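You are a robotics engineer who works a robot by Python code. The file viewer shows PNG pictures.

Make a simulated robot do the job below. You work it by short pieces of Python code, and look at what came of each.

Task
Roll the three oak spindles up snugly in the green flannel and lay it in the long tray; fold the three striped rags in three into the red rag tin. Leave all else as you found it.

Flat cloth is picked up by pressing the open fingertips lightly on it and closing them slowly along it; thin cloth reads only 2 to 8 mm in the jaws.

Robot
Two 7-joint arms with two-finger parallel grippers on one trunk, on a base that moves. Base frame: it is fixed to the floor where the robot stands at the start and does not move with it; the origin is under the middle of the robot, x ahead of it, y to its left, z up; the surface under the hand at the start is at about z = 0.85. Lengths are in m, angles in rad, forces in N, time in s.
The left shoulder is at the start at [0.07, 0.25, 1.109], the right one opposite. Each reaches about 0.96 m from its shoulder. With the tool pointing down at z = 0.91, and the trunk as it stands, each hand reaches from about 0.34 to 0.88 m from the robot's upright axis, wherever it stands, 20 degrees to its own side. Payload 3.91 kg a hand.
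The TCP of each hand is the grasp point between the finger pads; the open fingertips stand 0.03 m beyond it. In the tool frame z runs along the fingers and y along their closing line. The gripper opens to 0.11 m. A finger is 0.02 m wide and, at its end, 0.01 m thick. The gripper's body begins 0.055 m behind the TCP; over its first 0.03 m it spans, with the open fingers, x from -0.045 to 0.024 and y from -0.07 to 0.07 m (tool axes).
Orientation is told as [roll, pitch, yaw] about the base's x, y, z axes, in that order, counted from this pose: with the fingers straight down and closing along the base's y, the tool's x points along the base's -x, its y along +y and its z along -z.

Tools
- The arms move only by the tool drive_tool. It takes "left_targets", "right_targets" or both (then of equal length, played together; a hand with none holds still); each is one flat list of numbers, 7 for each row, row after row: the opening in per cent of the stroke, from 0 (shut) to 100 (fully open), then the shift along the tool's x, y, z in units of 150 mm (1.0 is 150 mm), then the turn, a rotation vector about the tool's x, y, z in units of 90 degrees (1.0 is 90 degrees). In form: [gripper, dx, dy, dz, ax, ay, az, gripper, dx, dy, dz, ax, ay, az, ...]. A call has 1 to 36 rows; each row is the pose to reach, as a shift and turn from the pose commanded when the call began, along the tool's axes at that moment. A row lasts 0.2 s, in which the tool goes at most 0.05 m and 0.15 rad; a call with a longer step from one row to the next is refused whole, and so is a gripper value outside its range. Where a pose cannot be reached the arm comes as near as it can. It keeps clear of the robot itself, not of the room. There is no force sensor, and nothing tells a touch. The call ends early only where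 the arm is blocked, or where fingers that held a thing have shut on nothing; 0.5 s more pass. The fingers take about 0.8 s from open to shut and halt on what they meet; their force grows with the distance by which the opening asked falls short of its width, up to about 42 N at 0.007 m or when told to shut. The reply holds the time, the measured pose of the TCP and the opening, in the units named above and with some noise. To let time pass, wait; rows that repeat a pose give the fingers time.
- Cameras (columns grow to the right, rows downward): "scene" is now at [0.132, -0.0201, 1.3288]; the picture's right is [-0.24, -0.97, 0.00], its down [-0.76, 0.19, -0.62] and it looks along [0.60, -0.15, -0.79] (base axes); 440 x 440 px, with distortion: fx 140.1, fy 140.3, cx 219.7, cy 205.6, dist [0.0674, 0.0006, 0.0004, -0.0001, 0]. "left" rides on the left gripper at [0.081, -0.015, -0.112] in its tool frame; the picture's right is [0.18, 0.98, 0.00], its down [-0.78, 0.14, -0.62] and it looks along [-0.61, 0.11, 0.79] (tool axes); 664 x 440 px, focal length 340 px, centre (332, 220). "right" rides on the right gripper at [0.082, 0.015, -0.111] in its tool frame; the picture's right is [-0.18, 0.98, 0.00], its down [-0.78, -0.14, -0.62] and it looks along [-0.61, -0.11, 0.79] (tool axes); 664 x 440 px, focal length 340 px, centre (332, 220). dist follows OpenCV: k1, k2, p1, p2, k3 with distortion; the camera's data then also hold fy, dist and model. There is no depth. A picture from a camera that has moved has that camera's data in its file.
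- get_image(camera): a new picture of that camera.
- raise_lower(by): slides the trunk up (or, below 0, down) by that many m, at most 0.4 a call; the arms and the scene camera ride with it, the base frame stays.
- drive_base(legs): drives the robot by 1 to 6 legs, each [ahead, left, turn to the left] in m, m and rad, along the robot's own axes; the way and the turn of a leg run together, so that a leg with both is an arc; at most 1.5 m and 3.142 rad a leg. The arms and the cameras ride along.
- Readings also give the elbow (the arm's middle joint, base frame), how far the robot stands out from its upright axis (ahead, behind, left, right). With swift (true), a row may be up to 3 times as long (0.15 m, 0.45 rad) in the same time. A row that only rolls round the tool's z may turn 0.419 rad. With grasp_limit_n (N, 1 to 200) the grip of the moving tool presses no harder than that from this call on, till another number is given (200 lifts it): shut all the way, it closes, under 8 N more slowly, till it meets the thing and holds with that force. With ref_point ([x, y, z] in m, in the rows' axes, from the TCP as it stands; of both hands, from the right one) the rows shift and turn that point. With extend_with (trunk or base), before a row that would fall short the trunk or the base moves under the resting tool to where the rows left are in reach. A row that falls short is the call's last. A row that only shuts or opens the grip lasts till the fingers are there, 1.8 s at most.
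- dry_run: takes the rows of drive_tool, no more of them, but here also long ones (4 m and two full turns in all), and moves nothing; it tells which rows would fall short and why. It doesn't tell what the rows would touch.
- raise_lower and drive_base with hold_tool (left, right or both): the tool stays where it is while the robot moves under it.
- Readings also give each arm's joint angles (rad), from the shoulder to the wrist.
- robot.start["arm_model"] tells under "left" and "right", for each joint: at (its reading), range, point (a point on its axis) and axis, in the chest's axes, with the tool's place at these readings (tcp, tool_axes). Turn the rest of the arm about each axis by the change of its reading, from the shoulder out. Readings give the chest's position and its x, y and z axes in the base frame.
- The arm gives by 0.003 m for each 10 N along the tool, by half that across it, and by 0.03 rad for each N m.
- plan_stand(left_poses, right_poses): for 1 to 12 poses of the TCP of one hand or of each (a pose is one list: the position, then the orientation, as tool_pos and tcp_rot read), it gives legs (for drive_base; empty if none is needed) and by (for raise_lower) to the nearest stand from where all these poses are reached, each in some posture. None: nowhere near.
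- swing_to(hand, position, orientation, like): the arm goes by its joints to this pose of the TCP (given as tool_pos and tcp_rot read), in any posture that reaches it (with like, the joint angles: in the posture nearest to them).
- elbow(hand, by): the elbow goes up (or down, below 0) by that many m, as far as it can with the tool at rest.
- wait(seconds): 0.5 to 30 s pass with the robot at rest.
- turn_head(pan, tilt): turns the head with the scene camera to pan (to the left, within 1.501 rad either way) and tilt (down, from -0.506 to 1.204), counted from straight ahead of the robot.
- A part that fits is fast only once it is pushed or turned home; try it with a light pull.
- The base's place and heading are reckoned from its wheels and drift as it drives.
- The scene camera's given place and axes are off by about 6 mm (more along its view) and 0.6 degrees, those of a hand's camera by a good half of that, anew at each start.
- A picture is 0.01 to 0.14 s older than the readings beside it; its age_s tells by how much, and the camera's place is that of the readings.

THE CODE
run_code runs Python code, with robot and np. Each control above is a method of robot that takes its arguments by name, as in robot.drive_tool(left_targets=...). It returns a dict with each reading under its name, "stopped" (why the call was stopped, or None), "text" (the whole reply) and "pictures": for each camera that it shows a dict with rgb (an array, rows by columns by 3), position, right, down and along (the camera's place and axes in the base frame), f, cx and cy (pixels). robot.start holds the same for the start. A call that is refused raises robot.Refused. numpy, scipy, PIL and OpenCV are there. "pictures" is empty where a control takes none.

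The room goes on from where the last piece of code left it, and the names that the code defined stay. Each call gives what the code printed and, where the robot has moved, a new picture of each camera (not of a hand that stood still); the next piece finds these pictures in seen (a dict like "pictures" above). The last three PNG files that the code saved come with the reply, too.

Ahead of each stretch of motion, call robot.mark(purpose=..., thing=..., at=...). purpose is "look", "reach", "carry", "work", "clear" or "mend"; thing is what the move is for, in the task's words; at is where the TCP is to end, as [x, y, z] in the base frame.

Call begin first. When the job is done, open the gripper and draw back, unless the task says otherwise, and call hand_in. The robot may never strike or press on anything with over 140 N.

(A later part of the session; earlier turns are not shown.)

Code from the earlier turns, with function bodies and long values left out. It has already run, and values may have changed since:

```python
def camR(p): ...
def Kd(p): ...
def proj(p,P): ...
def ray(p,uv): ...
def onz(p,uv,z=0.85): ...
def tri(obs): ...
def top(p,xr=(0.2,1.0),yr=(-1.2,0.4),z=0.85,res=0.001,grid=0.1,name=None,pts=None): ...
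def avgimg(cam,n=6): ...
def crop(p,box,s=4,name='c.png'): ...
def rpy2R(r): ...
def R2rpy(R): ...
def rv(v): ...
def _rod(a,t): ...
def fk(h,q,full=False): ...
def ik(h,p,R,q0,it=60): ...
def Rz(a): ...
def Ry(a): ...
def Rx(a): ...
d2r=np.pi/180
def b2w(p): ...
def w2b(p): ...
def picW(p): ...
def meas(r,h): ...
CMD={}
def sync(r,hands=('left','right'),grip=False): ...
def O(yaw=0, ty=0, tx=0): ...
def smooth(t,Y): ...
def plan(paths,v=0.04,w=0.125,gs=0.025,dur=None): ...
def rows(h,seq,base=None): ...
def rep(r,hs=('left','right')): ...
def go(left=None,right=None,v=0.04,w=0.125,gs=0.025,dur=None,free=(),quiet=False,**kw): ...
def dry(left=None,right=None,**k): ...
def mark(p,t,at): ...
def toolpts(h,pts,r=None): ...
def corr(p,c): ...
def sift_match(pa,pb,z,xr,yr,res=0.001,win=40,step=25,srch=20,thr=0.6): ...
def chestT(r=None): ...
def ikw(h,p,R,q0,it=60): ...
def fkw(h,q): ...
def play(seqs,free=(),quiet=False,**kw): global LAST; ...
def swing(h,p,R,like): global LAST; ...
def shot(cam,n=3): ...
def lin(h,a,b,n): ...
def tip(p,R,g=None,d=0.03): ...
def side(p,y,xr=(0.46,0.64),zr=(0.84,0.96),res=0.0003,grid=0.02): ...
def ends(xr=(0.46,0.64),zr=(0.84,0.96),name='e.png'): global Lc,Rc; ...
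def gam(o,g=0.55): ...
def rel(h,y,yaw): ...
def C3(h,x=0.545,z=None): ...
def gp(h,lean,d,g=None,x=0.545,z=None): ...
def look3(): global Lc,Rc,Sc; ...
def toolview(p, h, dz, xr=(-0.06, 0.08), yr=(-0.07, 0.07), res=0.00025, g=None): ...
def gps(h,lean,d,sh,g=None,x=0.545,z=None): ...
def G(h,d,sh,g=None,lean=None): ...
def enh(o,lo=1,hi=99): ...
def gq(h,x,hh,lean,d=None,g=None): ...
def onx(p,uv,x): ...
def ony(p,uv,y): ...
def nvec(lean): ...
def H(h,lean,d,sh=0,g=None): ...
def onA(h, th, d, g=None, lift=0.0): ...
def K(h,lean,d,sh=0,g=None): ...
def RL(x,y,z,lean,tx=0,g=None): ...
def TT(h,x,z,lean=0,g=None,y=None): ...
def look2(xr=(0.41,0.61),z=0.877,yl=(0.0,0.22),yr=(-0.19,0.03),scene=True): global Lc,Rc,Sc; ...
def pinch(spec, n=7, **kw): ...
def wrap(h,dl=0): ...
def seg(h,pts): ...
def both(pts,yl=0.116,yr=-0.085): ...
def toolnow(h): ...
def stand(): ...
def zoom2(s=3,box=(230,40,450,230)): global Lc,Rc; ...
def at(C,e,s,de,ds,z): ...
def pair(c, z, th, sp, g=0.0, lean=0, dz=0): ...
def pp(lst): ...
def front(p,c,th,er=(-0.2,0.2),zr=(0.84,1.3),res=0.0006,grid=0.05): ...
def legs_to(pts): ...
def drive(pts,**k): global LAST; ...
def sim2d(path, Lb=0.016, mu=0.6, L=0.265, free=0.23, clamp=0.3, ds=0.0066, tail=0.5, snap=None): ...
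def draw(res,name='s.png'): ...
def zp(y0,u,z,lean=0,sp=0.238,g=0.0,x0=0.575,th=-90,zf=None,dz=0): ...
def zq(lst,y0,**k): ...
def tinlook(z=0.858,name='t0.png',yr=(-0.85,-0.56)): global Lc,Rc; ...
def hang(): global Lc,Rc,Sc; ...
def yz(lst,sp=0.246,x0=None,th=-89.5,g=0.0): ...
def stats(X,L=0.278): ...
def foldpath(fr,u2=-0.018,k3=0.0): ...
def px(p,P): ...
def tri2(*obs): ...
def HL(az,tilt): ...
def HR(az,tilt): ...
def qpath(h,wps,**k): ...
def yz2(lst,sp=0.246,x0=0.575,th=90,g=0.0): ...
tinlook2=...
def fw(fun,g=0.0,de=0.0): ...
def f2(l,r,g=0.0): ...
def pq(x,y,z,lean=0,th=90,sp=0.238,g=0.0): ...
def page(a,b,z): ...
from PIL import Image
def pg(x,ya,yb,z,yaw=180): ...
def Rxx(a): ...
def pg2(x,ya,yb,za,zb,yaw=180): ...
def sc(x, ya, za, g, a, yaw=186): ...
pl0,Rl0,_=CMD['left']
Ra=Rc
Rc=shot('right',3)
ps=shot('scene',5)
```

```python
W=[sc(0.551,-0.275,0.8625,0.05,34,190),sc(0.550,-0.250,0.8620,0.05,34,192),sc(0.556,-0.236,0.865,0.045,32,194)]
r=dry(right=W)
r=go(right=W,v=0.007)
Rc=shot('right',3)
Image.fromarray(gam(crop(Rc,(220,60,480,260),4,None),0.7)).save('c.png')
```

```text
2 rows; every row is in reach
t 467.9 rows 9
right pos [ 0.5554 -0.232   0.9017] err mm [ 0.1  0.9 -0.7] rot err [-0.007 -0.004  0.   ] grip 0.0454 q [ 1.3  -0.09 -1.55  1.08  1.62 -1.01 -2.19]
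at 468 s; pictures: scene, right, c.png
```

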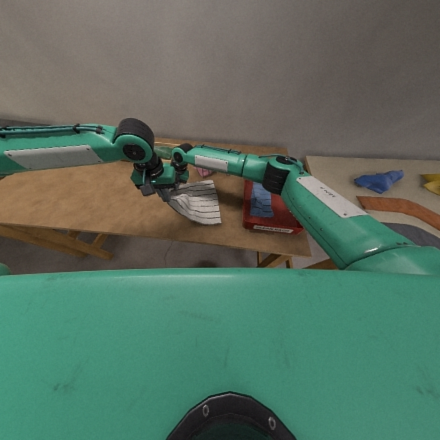

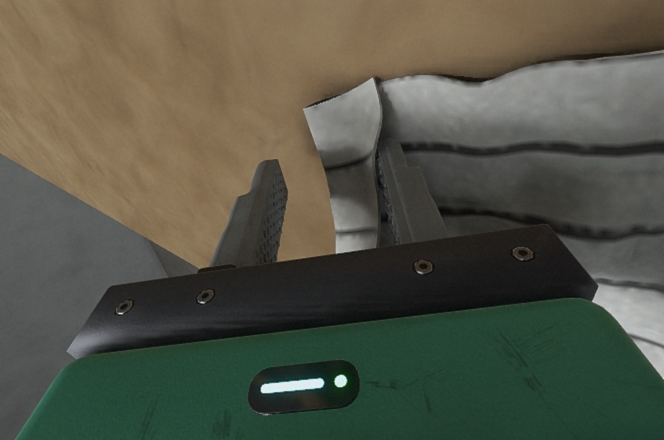

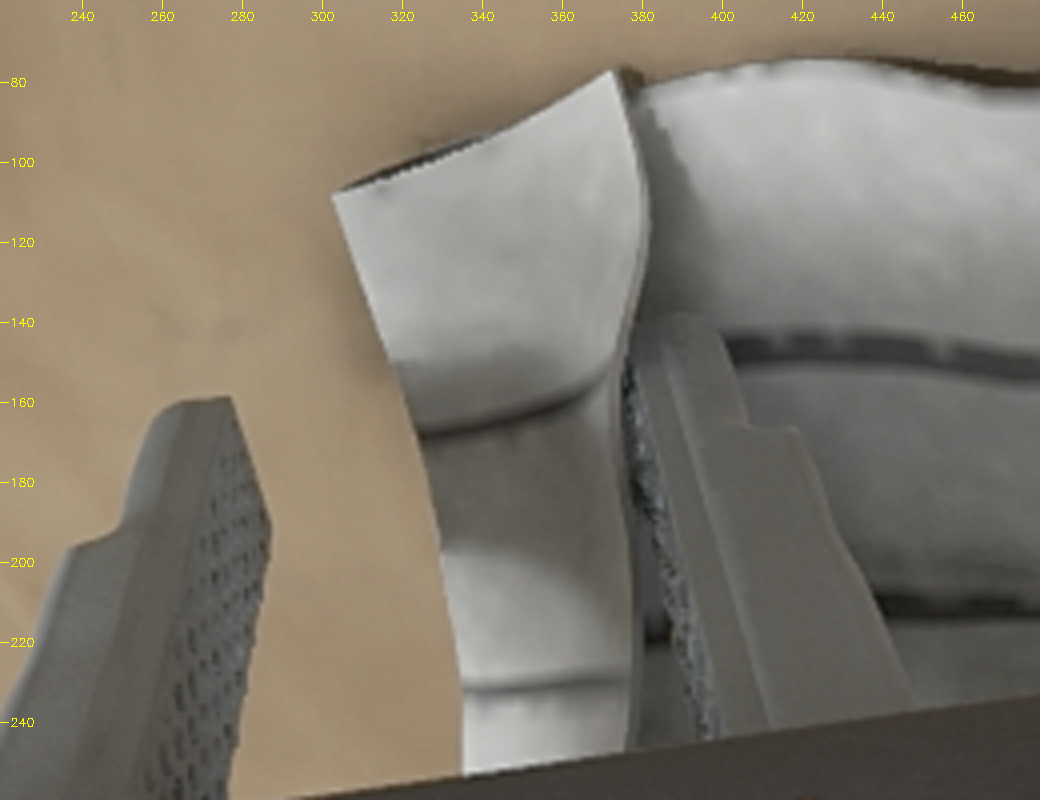

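```python
def ray(p,uv):
    o=np.array(p['position']);P=onz(p,uv,0.85)[0];d=P-o;return o,d/np.linalg.norm(d)
def nxt(p,uv,Q,L):
    o,d=ray(p,uv);b=d@(Q-o);disc=b*b-((Q-o)@(Q-o)-L*L)
    if disc<0: return [o+d*b]
    return [o+d*(b-np.sqrt(disc)),o+d*(b+np.sqrt(disc))]
p,R,g=CMD['right'];T=p+0.03*R[:,2]
for zc in (0.859,0.864):
    C=onz(Rc,(373,77),zc)[0];print('corner',C.round(3),(R.T@(C-T)).round(3))
    for L in (0.030,0.033):
        s1=nxt(Rc,(373,152),C,L)[0];s2=nxt(Rc,(377,229),s1,0.033)[0]
        print(L,s1.round(3),(R.T@(s1-T)).round(3),s2.round(3),(R.T@(s2-T)).round(3))
print('fold',onz(Rc,(303,108),0.858).round(3),onz(Rc,(324,168),0.86).round(3))
print('main stripes',onz(Rc,(410,147),0.855).round(3),onz(Rc,(445,211),0.855).round(3),onz(Rc,(410,76),0.856).round(3))
```

```text
Traceback (most recent call last):
  File "code180", line 2, in ray
    o=np.array(p['position']);P=onz(p,uv,0.85)[0];d=P-o;return o,d/np.linalg.norm(d)
                                ~~~^^^^^^^^^^^
  File "code2", line 24, in onz
    v=ray(p,uv); t=(z-p['position'][2])/v[:,2]
  File "code180", line 2, in ray
    o=np.array(p['position']);P=onz(p,uv,0.85)[0];d=P-o;return o,d/np.linalg.norm(d)
                                ~~~^^^^^^^^^^^
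  File "code2", line 24, in onz
    v=ray(p,uv); t=(z-p['position'][2])/v[:,2]
RecursionError: maximum recursion depth exceeded
at 468 s; pictures: none, as the robot has not moved
```

```python
import linecache,ast
srcs={}
for k in sorted([k for k in linecache.cache if k.startswith('code')],key=lambda s:int(s[4:])):
    if int(k[4:])>=180: continue
    txt=''.join(linecache.getlines(k))
    try: tr=ast.parse(txt)
    except Exception: continue
    for n in tr.body:
        if isinstance(n,ast.FunctionDef): srcs[n.name]=(k,ast.get_source_segment(txt,n))
print(sorted(srcs))
print(srcs['ray']);exec(srcs['ray'][1],globals())
for nm in ('nxt','sc','pg','pg2','Rxx'): print(nm,srcs.get(nm,('',))[0])
def rayo(p,uv):
    o=np.array(p['position']);P=onz(p,uv,0.85)[0];d=P-o;return o,d/np.linalg.norm(d)
def nxt(p,uv,Q,L):
    o,d=rayo(p,uv);b=d@(Q-o);disc=b*b-((Q-o)@(Q-o)-L*L)
    if disc<0: return [o+d*b]
    return [o+d*(b-np.sqrt(disc)),o+d*(b+np.sqrt(disc))]
p,R,g=CMD['right'];T=p+0.03*R[:,2]
for zc in (0.859,0.864):
    C=onz(Rc,(373,77),zc)[0];print('corner',C.round(3),(R.T@(C-T)).round(3))
    for L in (0.030,0.033):
        s1=nxt(Rc,(373,152),C,L)[0];s2=nxt(Rc,(377,229),s1,0.033)[0]
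        print(L,s1.round(3),(R.T@(s1-T)).round(3),s2.round(3),(R.T@(s2-T)).round(3))
print('fold',onz(Rc,(303,108),0.858).round(3),onz(Rc,(324,168),0.86).round(3))
print('main stripes',onz(Rc,(410,147),0.855).round(3),onz(Rc,(445,211),0.855).round(3),onz(Rc,(410,76),0.856).round(3))
```

```text
['C3', 'G', 'H', 'HL', 'HR', 'K', 'Kd', 'O', 'R2rpy', 'RL', 'Rx', 'Rxx', 'Ry', 'Rz', 'TT', '_rod', 'at', 'avgimg', 'b2w', 'both', 'camR', 'chestT', 'corr', 'crop', 'draw', 'drive', 'dry', 'ends', 'enh', 'f2', 'fk', 'fkw', 'foldpath', 'front', 'fw', 'gam', 'go', 'gp', 'gps', 'gq', 'hang', 'ik', 'ikw', 'legs_to', 'lin', 'look2', 'look3', 'mark', 'meas', 'nvec', 'onA', 'onx', 'ony', 'onz', 'page', 'pair', 'pg', 'pg2', 'picW', 'pinch', 'plan', 'play', 'pp', 'pq', 'proj', 'px', 'qpath', 'ray', 'rel', 'rep', 'rows', 'rpy2R', 'rv', 'sc', 'seg', 'shot', 'side', 'sift_match', 'sim2d', 'smooth', 'stand', 'stats', 'swing', 'sync', 'tinlook', 'tip', 'toolnow', 'toolpts', 'toolview', 'top', 'tri', 'tri2', 'w2b', 'wrap', 'yz', 'yz2', 'zoom2', 'zp', 'zq']
('code2', 'def ray(p,uv):\n    uv=np.asarray(uv,float).reshape(-1,1,2)\n    K,d=Kd(p)\n    n=cv2.undistortPointsIter(uv,K,d,None,None,(cv2.TERM_CRITERIA_COUNT|cv2.TERM_CRITERIA_EPS,100,1e-9)).reshape(-1,2)\n    v=np.c_[n,np.ones(len(n))]@camR(p)\n    return v/np.linalg.norm(v,axis=1,keepdims=True)')
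nxt 
sc code173
pg code169
pg2 code171
Rxx code171
corner [ 0.591 -0.225  0.859] [0.036 0.024 0.006]
0.03 [ 0.565 -0.236  0.873] [ 0.009  0.02  -0.008] [ 0.543 -0.25   0.893] [-0.016  0.017 -0.03 ]
0.033 [ 0.572 -0.239  0.883] [ 0.015  0.019 -0.019] [ 0.56  -0.255  0.909] [-0.001  0.016 -0.048]
corner [ 0.593 -0.227  0.864] [0.038 0.024 0.001]
0.03 [ 0.572 -0.239  0.882] [ 0.014  0.019 -0.018] [ 0.559 -0.255  0.908] [-0.002  0.016 -0.046]
0.033 [ 0.577 -0.242  0.889] [ 0.019  0.019 -0.026] [ 0.569 -0.258  0.917] [ 0.007  0.016 -0.057]
fold [[ 0.565 -0.189  0.858]] [[ 0.535 -0.203  0.86 ]]
main stripes [[ 0.562 -0.246  0.855]] [[ 0.534 -0.271  0.855]] [[ 0.594 -0.24   0.856]]
at 468 s; pictures: none, as the robot has not moved
```

```python
W=[sc(0.560,-0.232,0.865,0.03,32,194),sc(0.562,-0.229,0.866,0.012,30,194),sc(0.562,-0.229,0.867,0.0,30,194)]
r=go(right=W,v=0.008,gs=0.011)
Rc=shot('right',3)
Image.fromarray(gam(crop(Rc,(220,60,480,260),4,None),0.7)).save('c.png')
```

```text
t 469.4 rows 5
right pos [ 0.5656 -0.2433  0.8919] err mm [-0.   0.2 -1.1] rot err [-0.007 -0.004 -0.001] grip 0.002 q [ 1.3  -0.09 -1.56  1.05  1.62 -1.03 -2.21]
at 470 s; pictures: scene, right, c.png
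```

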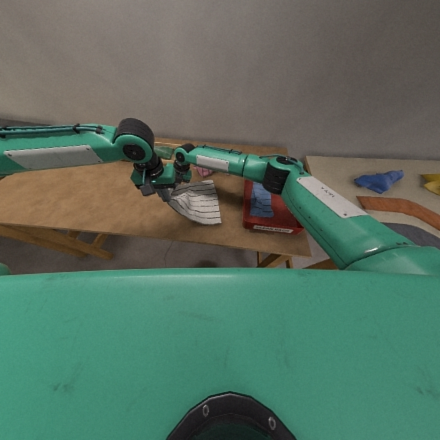

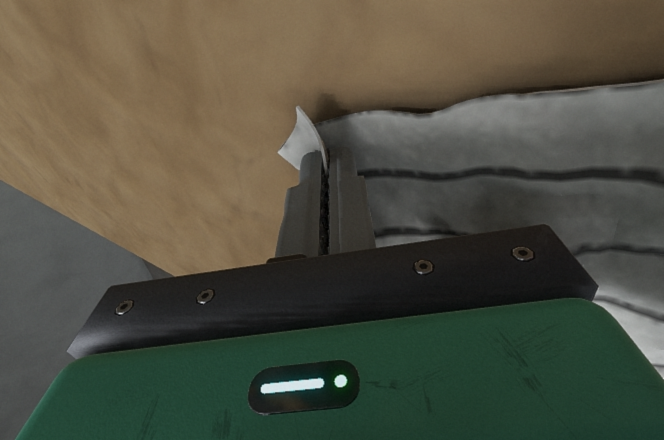

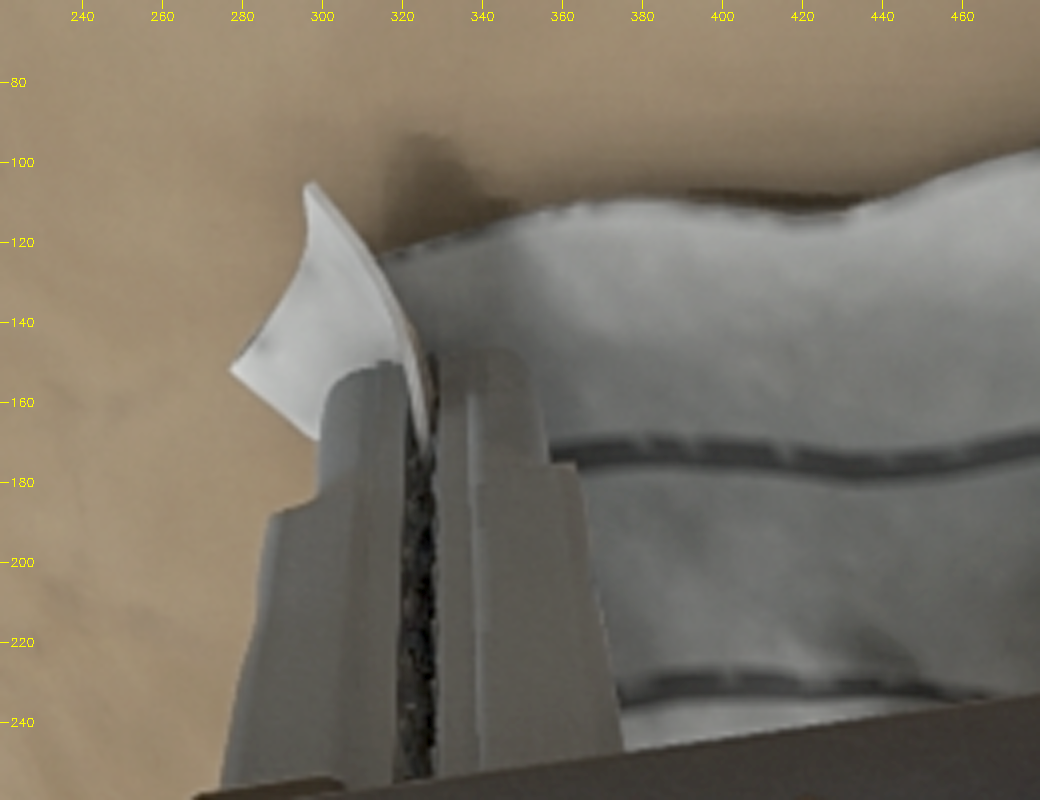

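```python
TW={'left':0,'right':12}
def tw(pr):
    out=[]
    for h,(p,R,g) in zip(('left','right'),pr):
        T=p+0.03*R[:,2];out.append(tip(T,R@Ry(TW[h]*d2r),g))
    return tuple(out)
def tips(h): p,R,g=CMD[h];return p+0.03*R[:,2]
print(tips('left'),tips('right'),np.linalg.norm(tips('left')-tips('right')))
Lw=[tip([0.385,-0.300,1.02],O(12),0),tip([0.378,-0.305,1.05],O(14),0)]
Rw=[tip([0.578,-0.236,0.93],Rz(14*d2r)@Rxx(15*d2r)@O(180)@Ry(5*d2r),0),tip([0.592,-0.250,1.02],O(194)@Ry(10*d2r),0)]
e=tw(pair((0.49,-0.30),1.155,99.4,0.224))
Lw.append(e[0]);Rw.append(e[1])
for a,b in zip(Lw,Rw): print(np.linalg.norm((a[0]+0.03*a[1][:,2])-(b[0]+0.03*b[1][:,2])).round(3))
r=dry(left=Lw,right=Rw)
```

```text
[ 0.388 -0.298  1.008] [ 0.562 -0.229  0.867] 0.2343458981932477
0.222
0.223
0.224
8 rows; every row is in reach
at 470 s; pictures: scene
```

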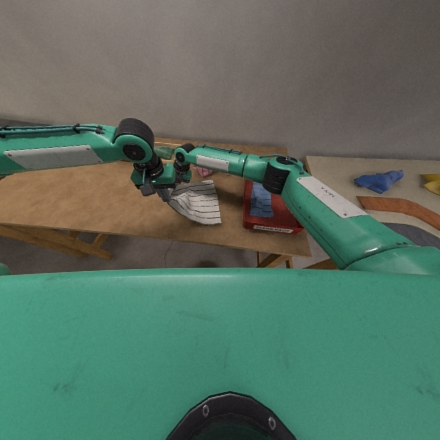

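```python
mark('carry','white striped rag',[0.49,-0.30,1.185])
r=go(left=Lw,right=Rw,v=0.028)
Lc=shot('left',2);Rc=shot('right',2);ps=shot('scene',4)
crop(ps,(120,100,270,250),6,'s.png')
```

```text
t 472.9 rows 11
left pos [ 0.3792 -0.3174  1.1851] err mm [-0.3  0.9 -0.9] rot err [-0.005 -0.001 -0.002] grip 0.0021 q [ 1.85  0.82 -1.36  2.19  1.96 -1.78  1.46]
right pos [ 0.5934 -0.281   1.1836] err mm [-0.9  1.8 -0.7] rot err [-0.007  0.002 -0.003] grip 0.002 q [ 1.86 -0.2  -1.55  0.98  1.64 -1.62 -2.  ]
at 474 s; pictures: scene, right, left, s.png
```

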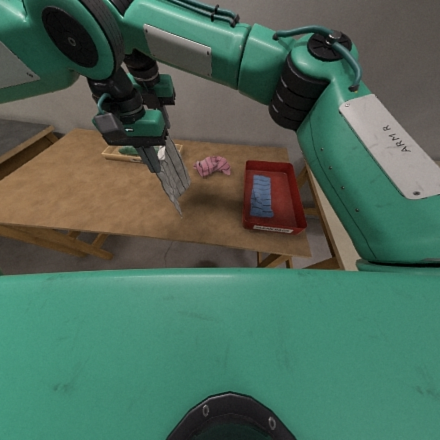

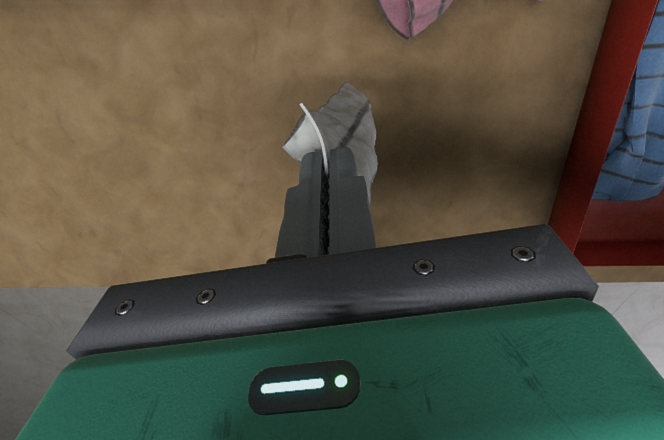

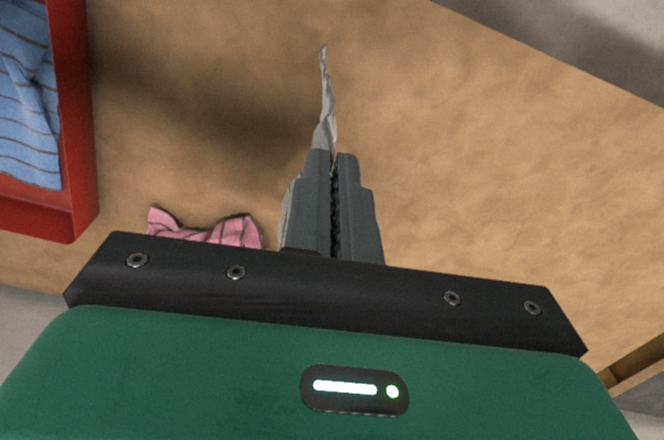

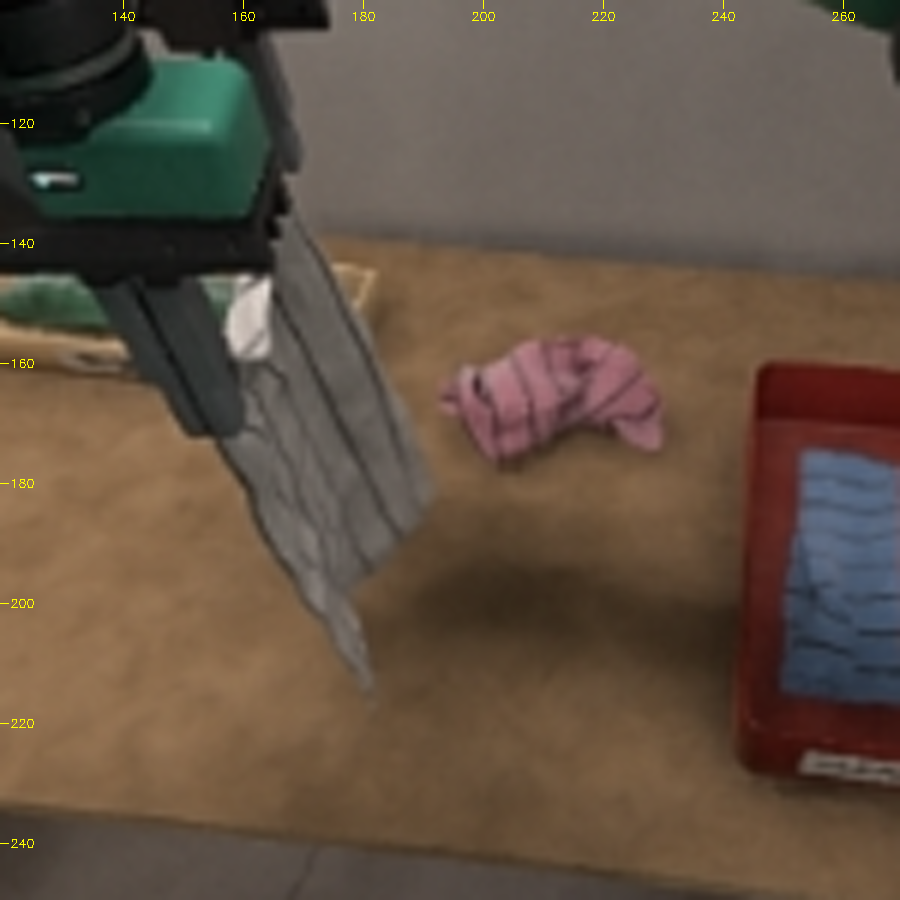

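```python
a=front(ps,(0.49,-0.30),99.4,er=(-0.2,0.2),zr=(0.86,1.22),res=0.0006)
Image.fromarray(a[:,::-1]).save('s.png')
Image.fromarray(gam(np.hstack([crop(Rc,(250,60,410,260),4,None),crop(Lc,(250,30,410,230),4,None)]),0.7)).save('c.png')
for nm,ob in [('near tail',[(Lc,(323,44)),(ps,(182,216))]),('far tail',[(Rc,(347,83)),(ps,(192,182))])]: print(nm,tri(ob))
```

```text
near tail (array([ 0.3789, -0.331 ,  0.9056]), [array([-4.9,  2.6]), array([-1.2,  0.8])])
far tail (array([ 0.6153, -0.3027,  0.8583]), [array([ 8.7, -3.8]), array([-2.1,  0.4])])
at 474 s; pictures: s.png, c.png
```

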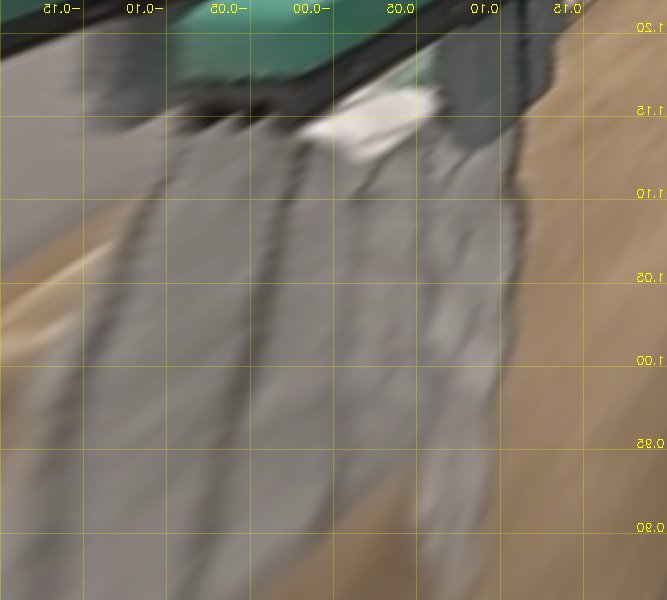

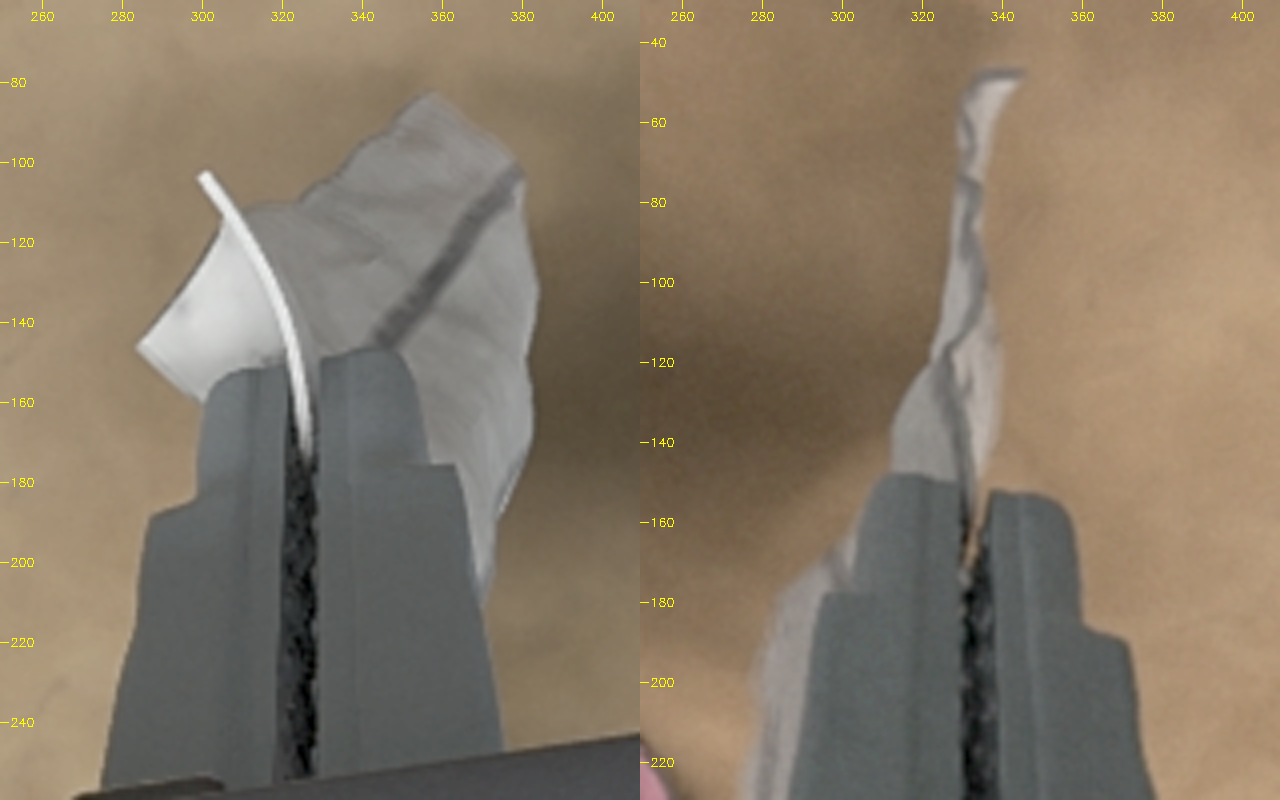

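```python
mark('carry','white striped rag',[0.575,-0.545,1.17])
drive([(-0.0154,-0.5497,-4.0)])
SP=0.234
def yz3(lst,sp=None,x0=0.575,g=0.0): return pp([tw(pair((x0,y),z,90,sp or SP,g,-l)) for y,z,l in lst])
A=yz3([(-0.47,1.165,0)],x0=0.55);B=yz3([(-0.545,1.145,0)])
C=yz3([(-0.60,1.115,2),(-0.69,1.07,6),(-0.755,1.015,8),(-0.80,0.985,8),(-0.832,0.968,8),(-0.856,0.988,0)])
r=dry(left=A['left']+B['left']+C['left'],right=A['right']+B['right']+C['right'])
r=go(left=A['left']+B['left'],right=A['right']+B['right'],v=0.028)
Lc=shot('left',2);Rc=shot('right',2)
Image.fromarray(gam(np.hstack([crop(Rc,(250,40,410,260),4,None),crop(Lc,(250,20,410,240),4,None)]),0.7)).save('c.png')
```

```text
None t 475.2 (array([-0.0132, -0.5463]), -0.067) [ 0.4163 -0.3995  1.1855] [ 0.6336 -0.4053  1.1835] 0.0021 0.002
14 rows; every row is in reach
t 477.5 rows 6
left pos [ 0.458  -0.5445  1.1758] err mm [ 0.   0.5 -0.2] rot err [-0.002 -0.002 -0.   ] grip 0.0021 q [ 1.84  0.43 -1.44  1.91  1.88 -1.71  1.59]
right pos [ 0.6869 -0.545   1.1739] err mm [ 1.1 -0.  -0.4] rot err [-0.     0.003  0.002] grip 0.002 q [ 1.82  0.08 -1.56  1.12  1.61 -1.59 -2.17]
at 478 s; pictures: scene, right, left, c.png
```

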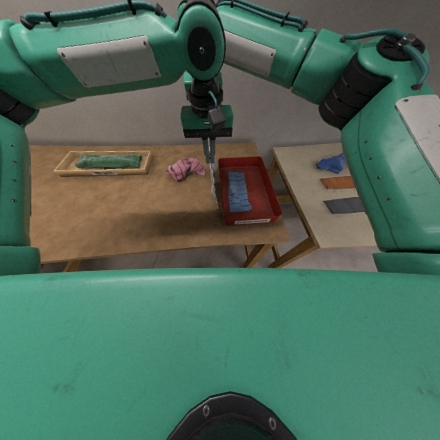

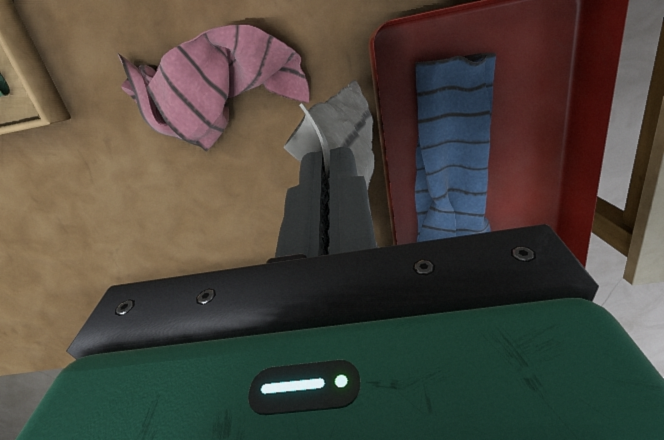

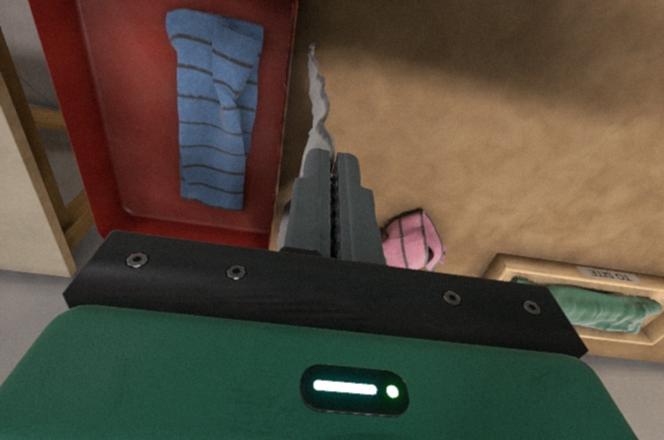

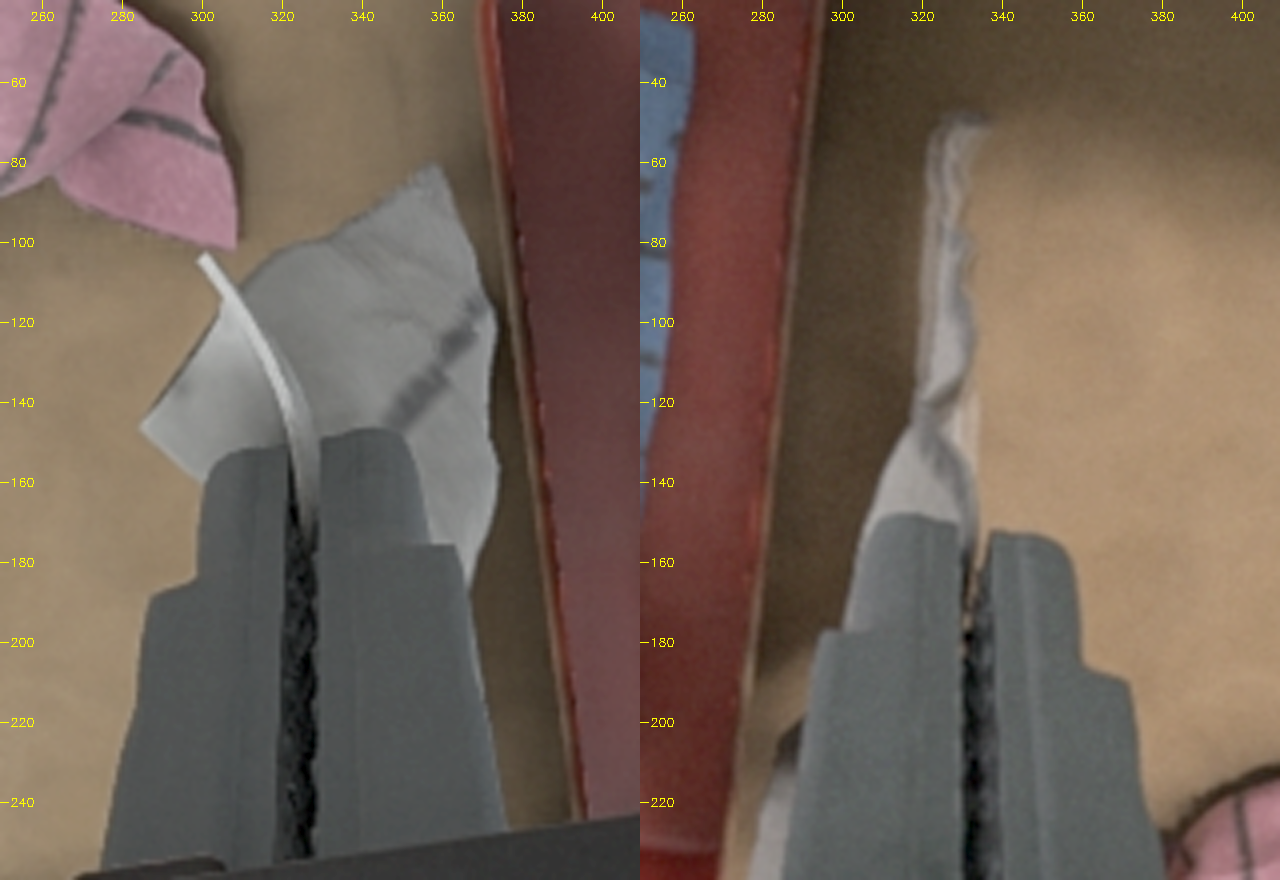

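```python
PINK1=Rc
a=top(Rc,xr=(0.38,0.80),yr=(-0.85,-0.56),z=0.868,res=0.0006,grid=0.05);b=top(Lc,xr=(0.38,0.80),yr=(-0.85,-0.56),z=0.868,res=0.0006,grid=0.05)
Image.fromarray(gam(np.hstack([a,b]),0.7)).save('t1.png')
C=yz3([(-0.60,1.115,2),(-0.69,1.07,6),(-0.755,1.015,8)],sp=0.236)
r=go(**C,v=0.02)
tinlook2(0.90,yr=(-0.82,-0.52))
```

```text
t 483.5 rows 13
left pos [ 0.4573 -0.7609  1.0453] err mm [ 0.3 -1.7 -0.4] rot err [ 0.    -0.004  0.001] grip 0.0021 q [ 1.7  -0.17 -1.65  1.4   1.71 -1.63  1.63]
right pos [ 0.6871 -0.7607  1.0434] err mm [ 0.3 -1.7 -0.7] rot err [ 0.    -0.001  0.003] grip 0.002 q [ 1.6   0.59 -1.58  1.44  1.54 -1.34 -2.34]
at 484 s; pictures: scene, right, left, t1.png, t0.png
```

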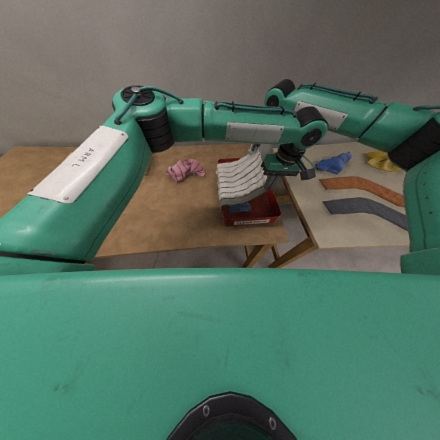

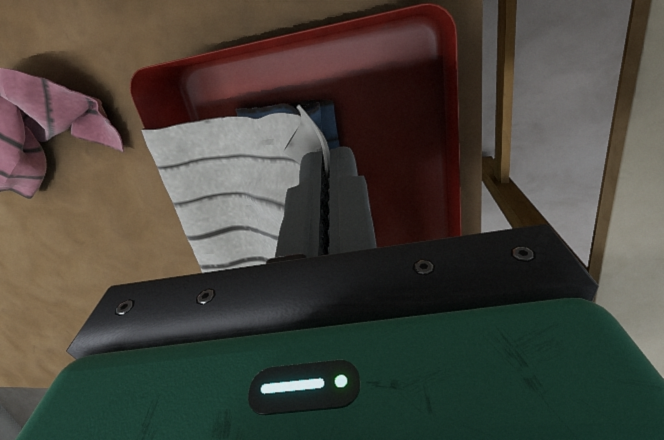

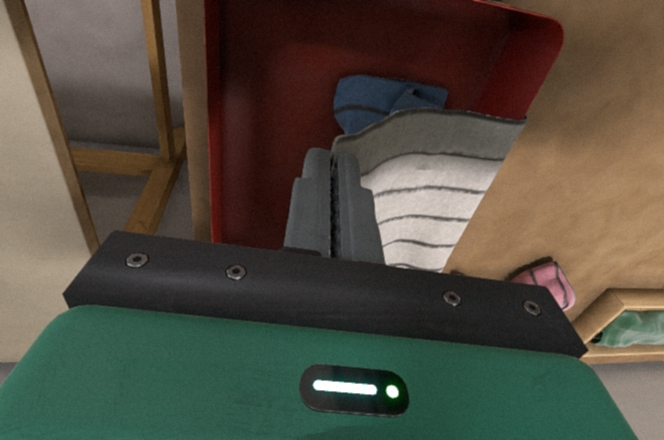

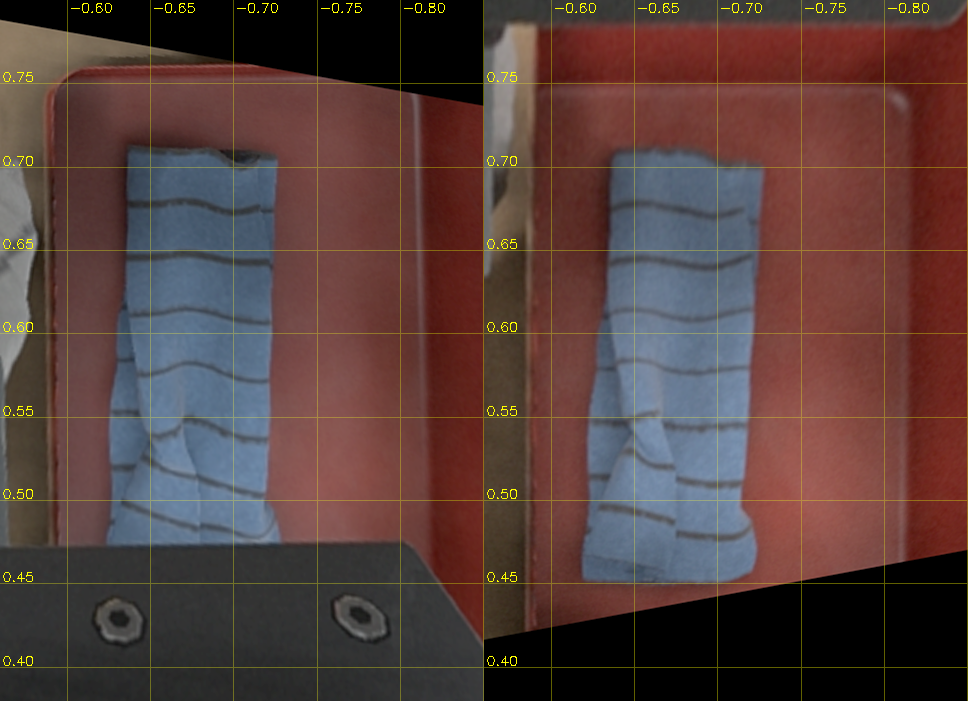

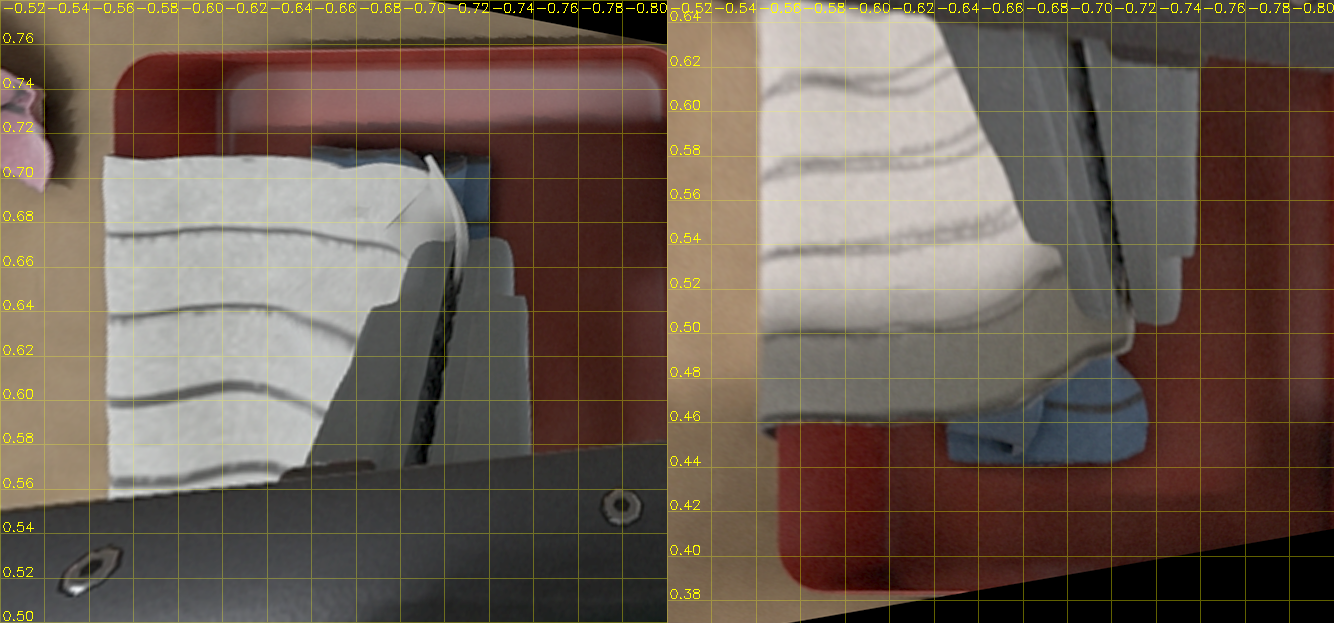

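```python
C=yz3([(-0.80,0.985,8),(-0.826,0.968,8)],sp=0.236,x0=0.576)
r=go(**C,v=0.012)
tinlook2(0.90,yr=(-0.85,-0.55))
```

```text
t 486.5 rows 8
left pos [ 0.4586 -0.8315  0.9993] err mm [ 0.6 -1.3  0.6] rot err [ 0.    -0.004  0.001] grip 0.0021 q [ 1.61 -0.36 -1.69  1.13  1.65 -1.6   1.56]
right pos [ 0.6887 -0.8322  0.9965] err mm [ 0.9 -2.1 -0.6] rot err [ 0.    -0.003  0.001] grip 0.002 q [ 1.52  0.7  -1.57  1.43  1.52 -1.28 -2.47]
at 486 s; pictures: scene, right, left, t0.png
```

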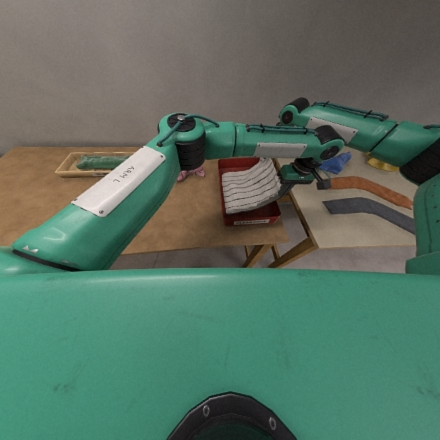

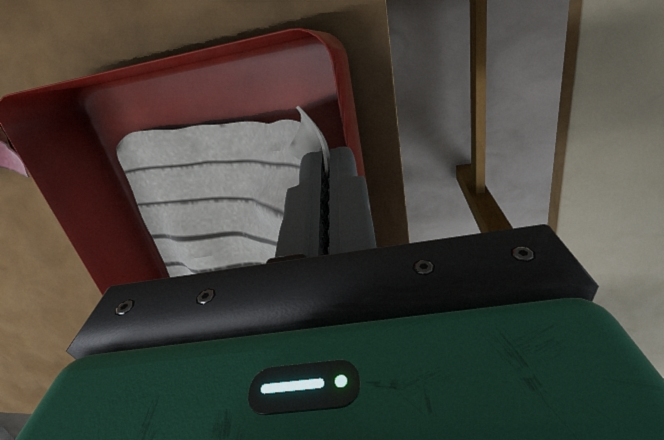

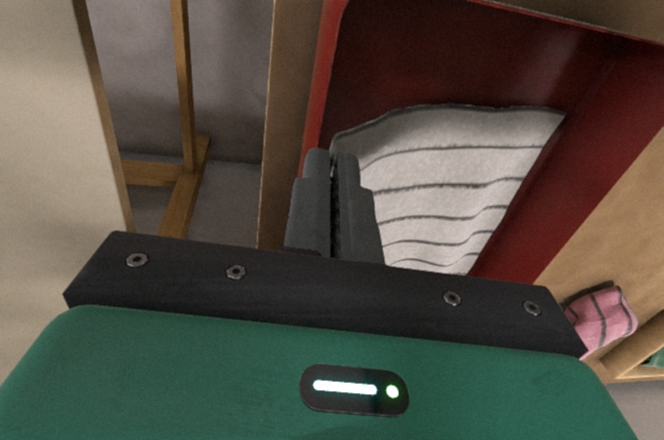

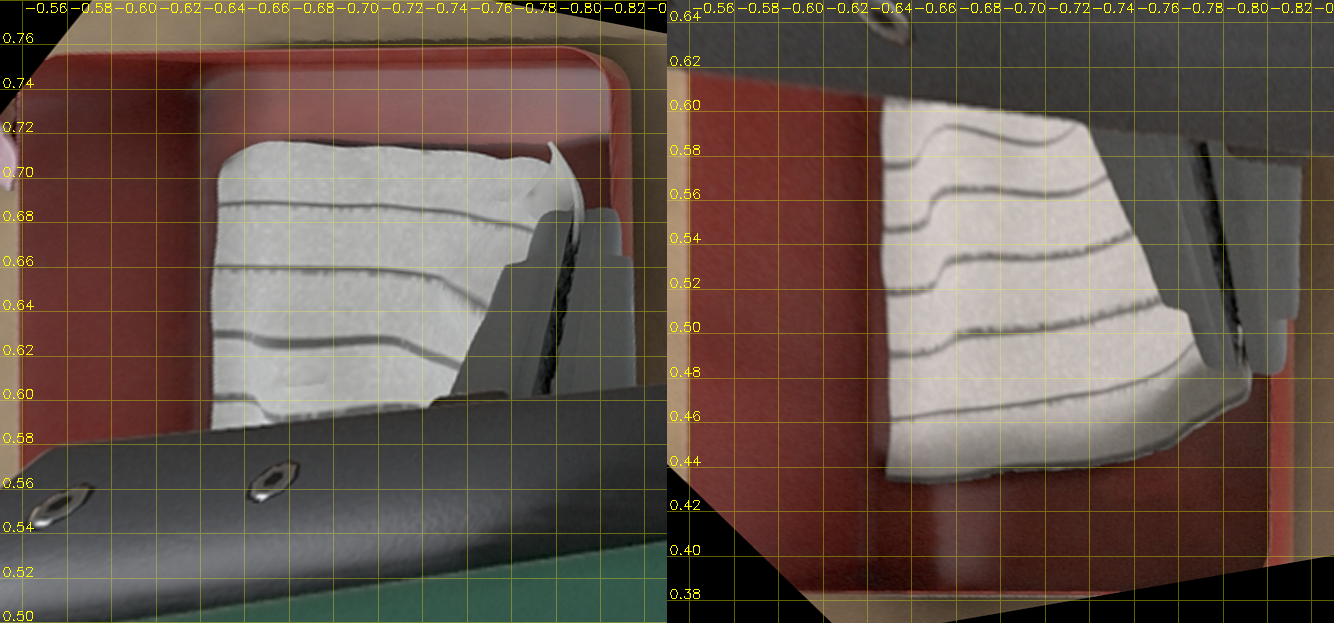

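```python
tinlook2(0.860,yr=(-0.85,-0.55))
Image.fromarray(gam(np.hstack([crop(Rc,(90,90,290,290),3,None),crop(Lc,(400,80,600,280),3,None)]),0.7)).save('c.png')
ps=shot('scene',5);crop(ps,(205,140,305,240),9,'s.png')
```

```text
at 486 s; pictures: t0.png, c.png, s.png
```

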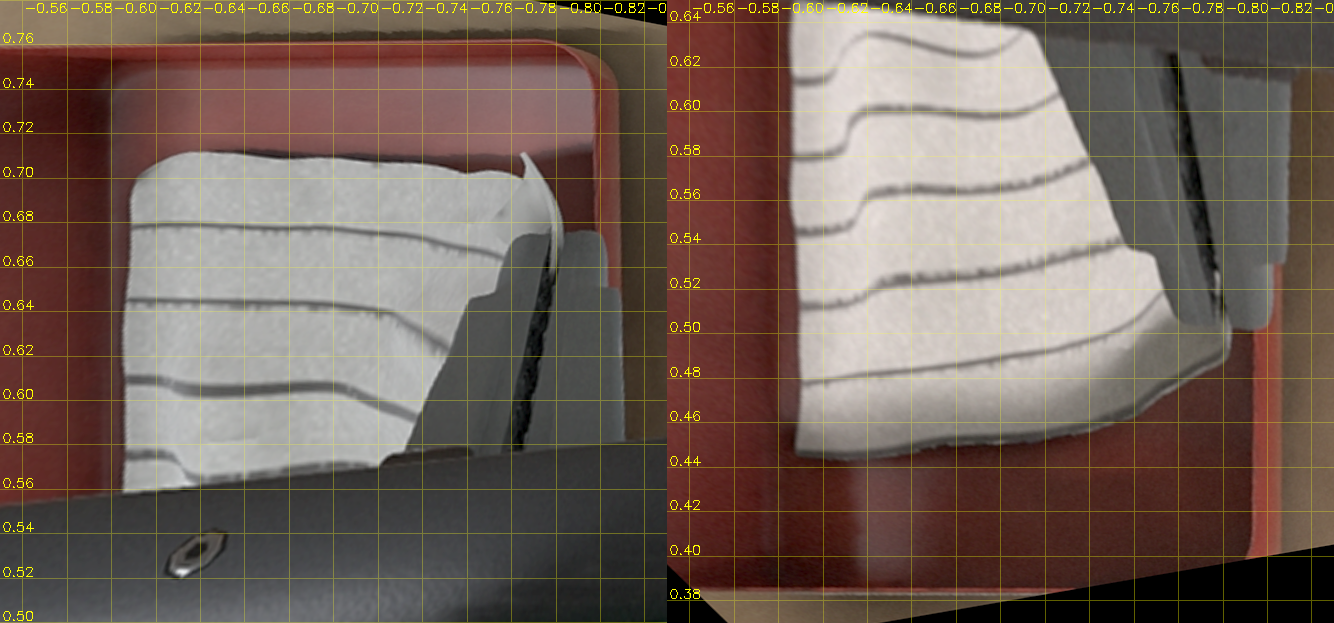

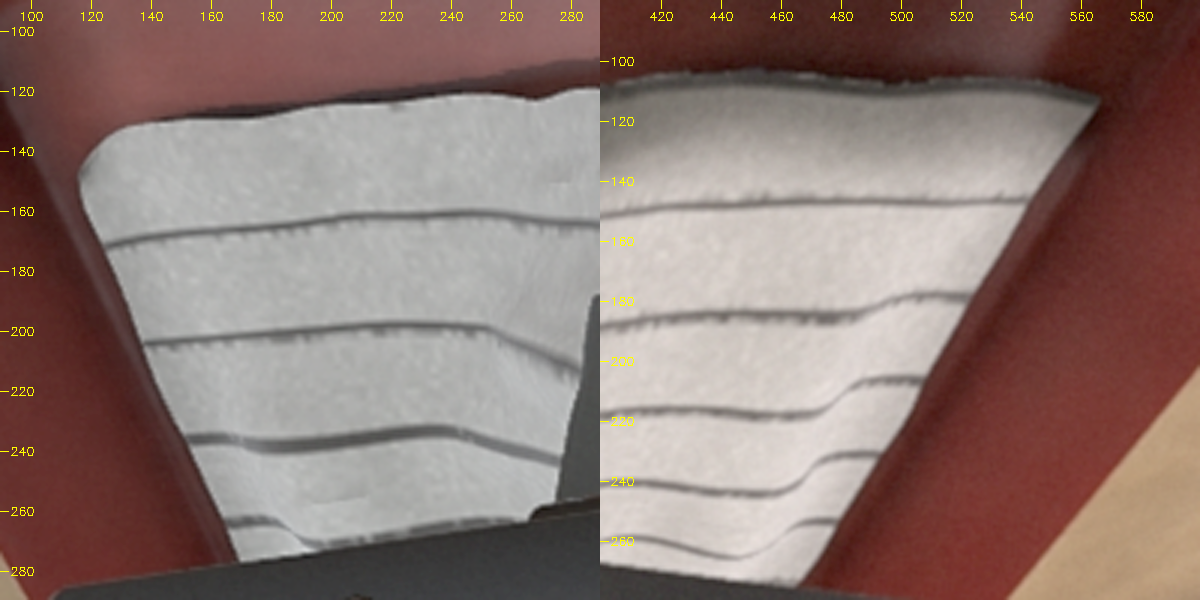

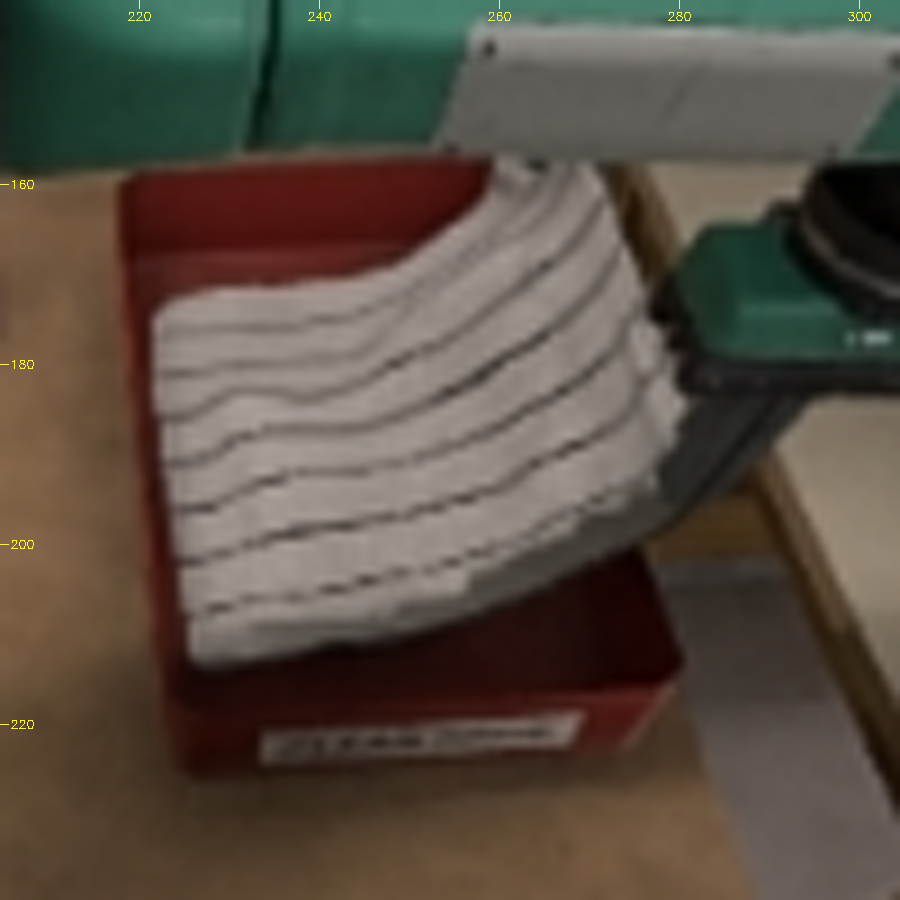

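```python
C=yz3([(-0.840,0.984,0)],sp=0.236,x0=0.577)
r=go(**C,v=0.008)
tinlook2(0.864,yr=(-0.85,-0.55))
```

```text
t 487.5 rows 3
left pos [ 0.4597 -0.842   1.0147] err mm [ 0.7 -2.  -0.3] rot err [0.002 0.    0.003] grip 0.0021 q [ 1.62 -0.32 -1.65  1.19  1.65 -1.5   1.58]
right pos [ 0.6891 -0.8424  1.0129] err mm [ 0.4 -2.4 -0.4] rot err [0.003 0.003 0.003] grip 0.002 q [ 1.6   0.68 -1.64  1.43  1.46 -1.36 -2.45]
at 488 s; pictures: scene, right, left, t0.png
```

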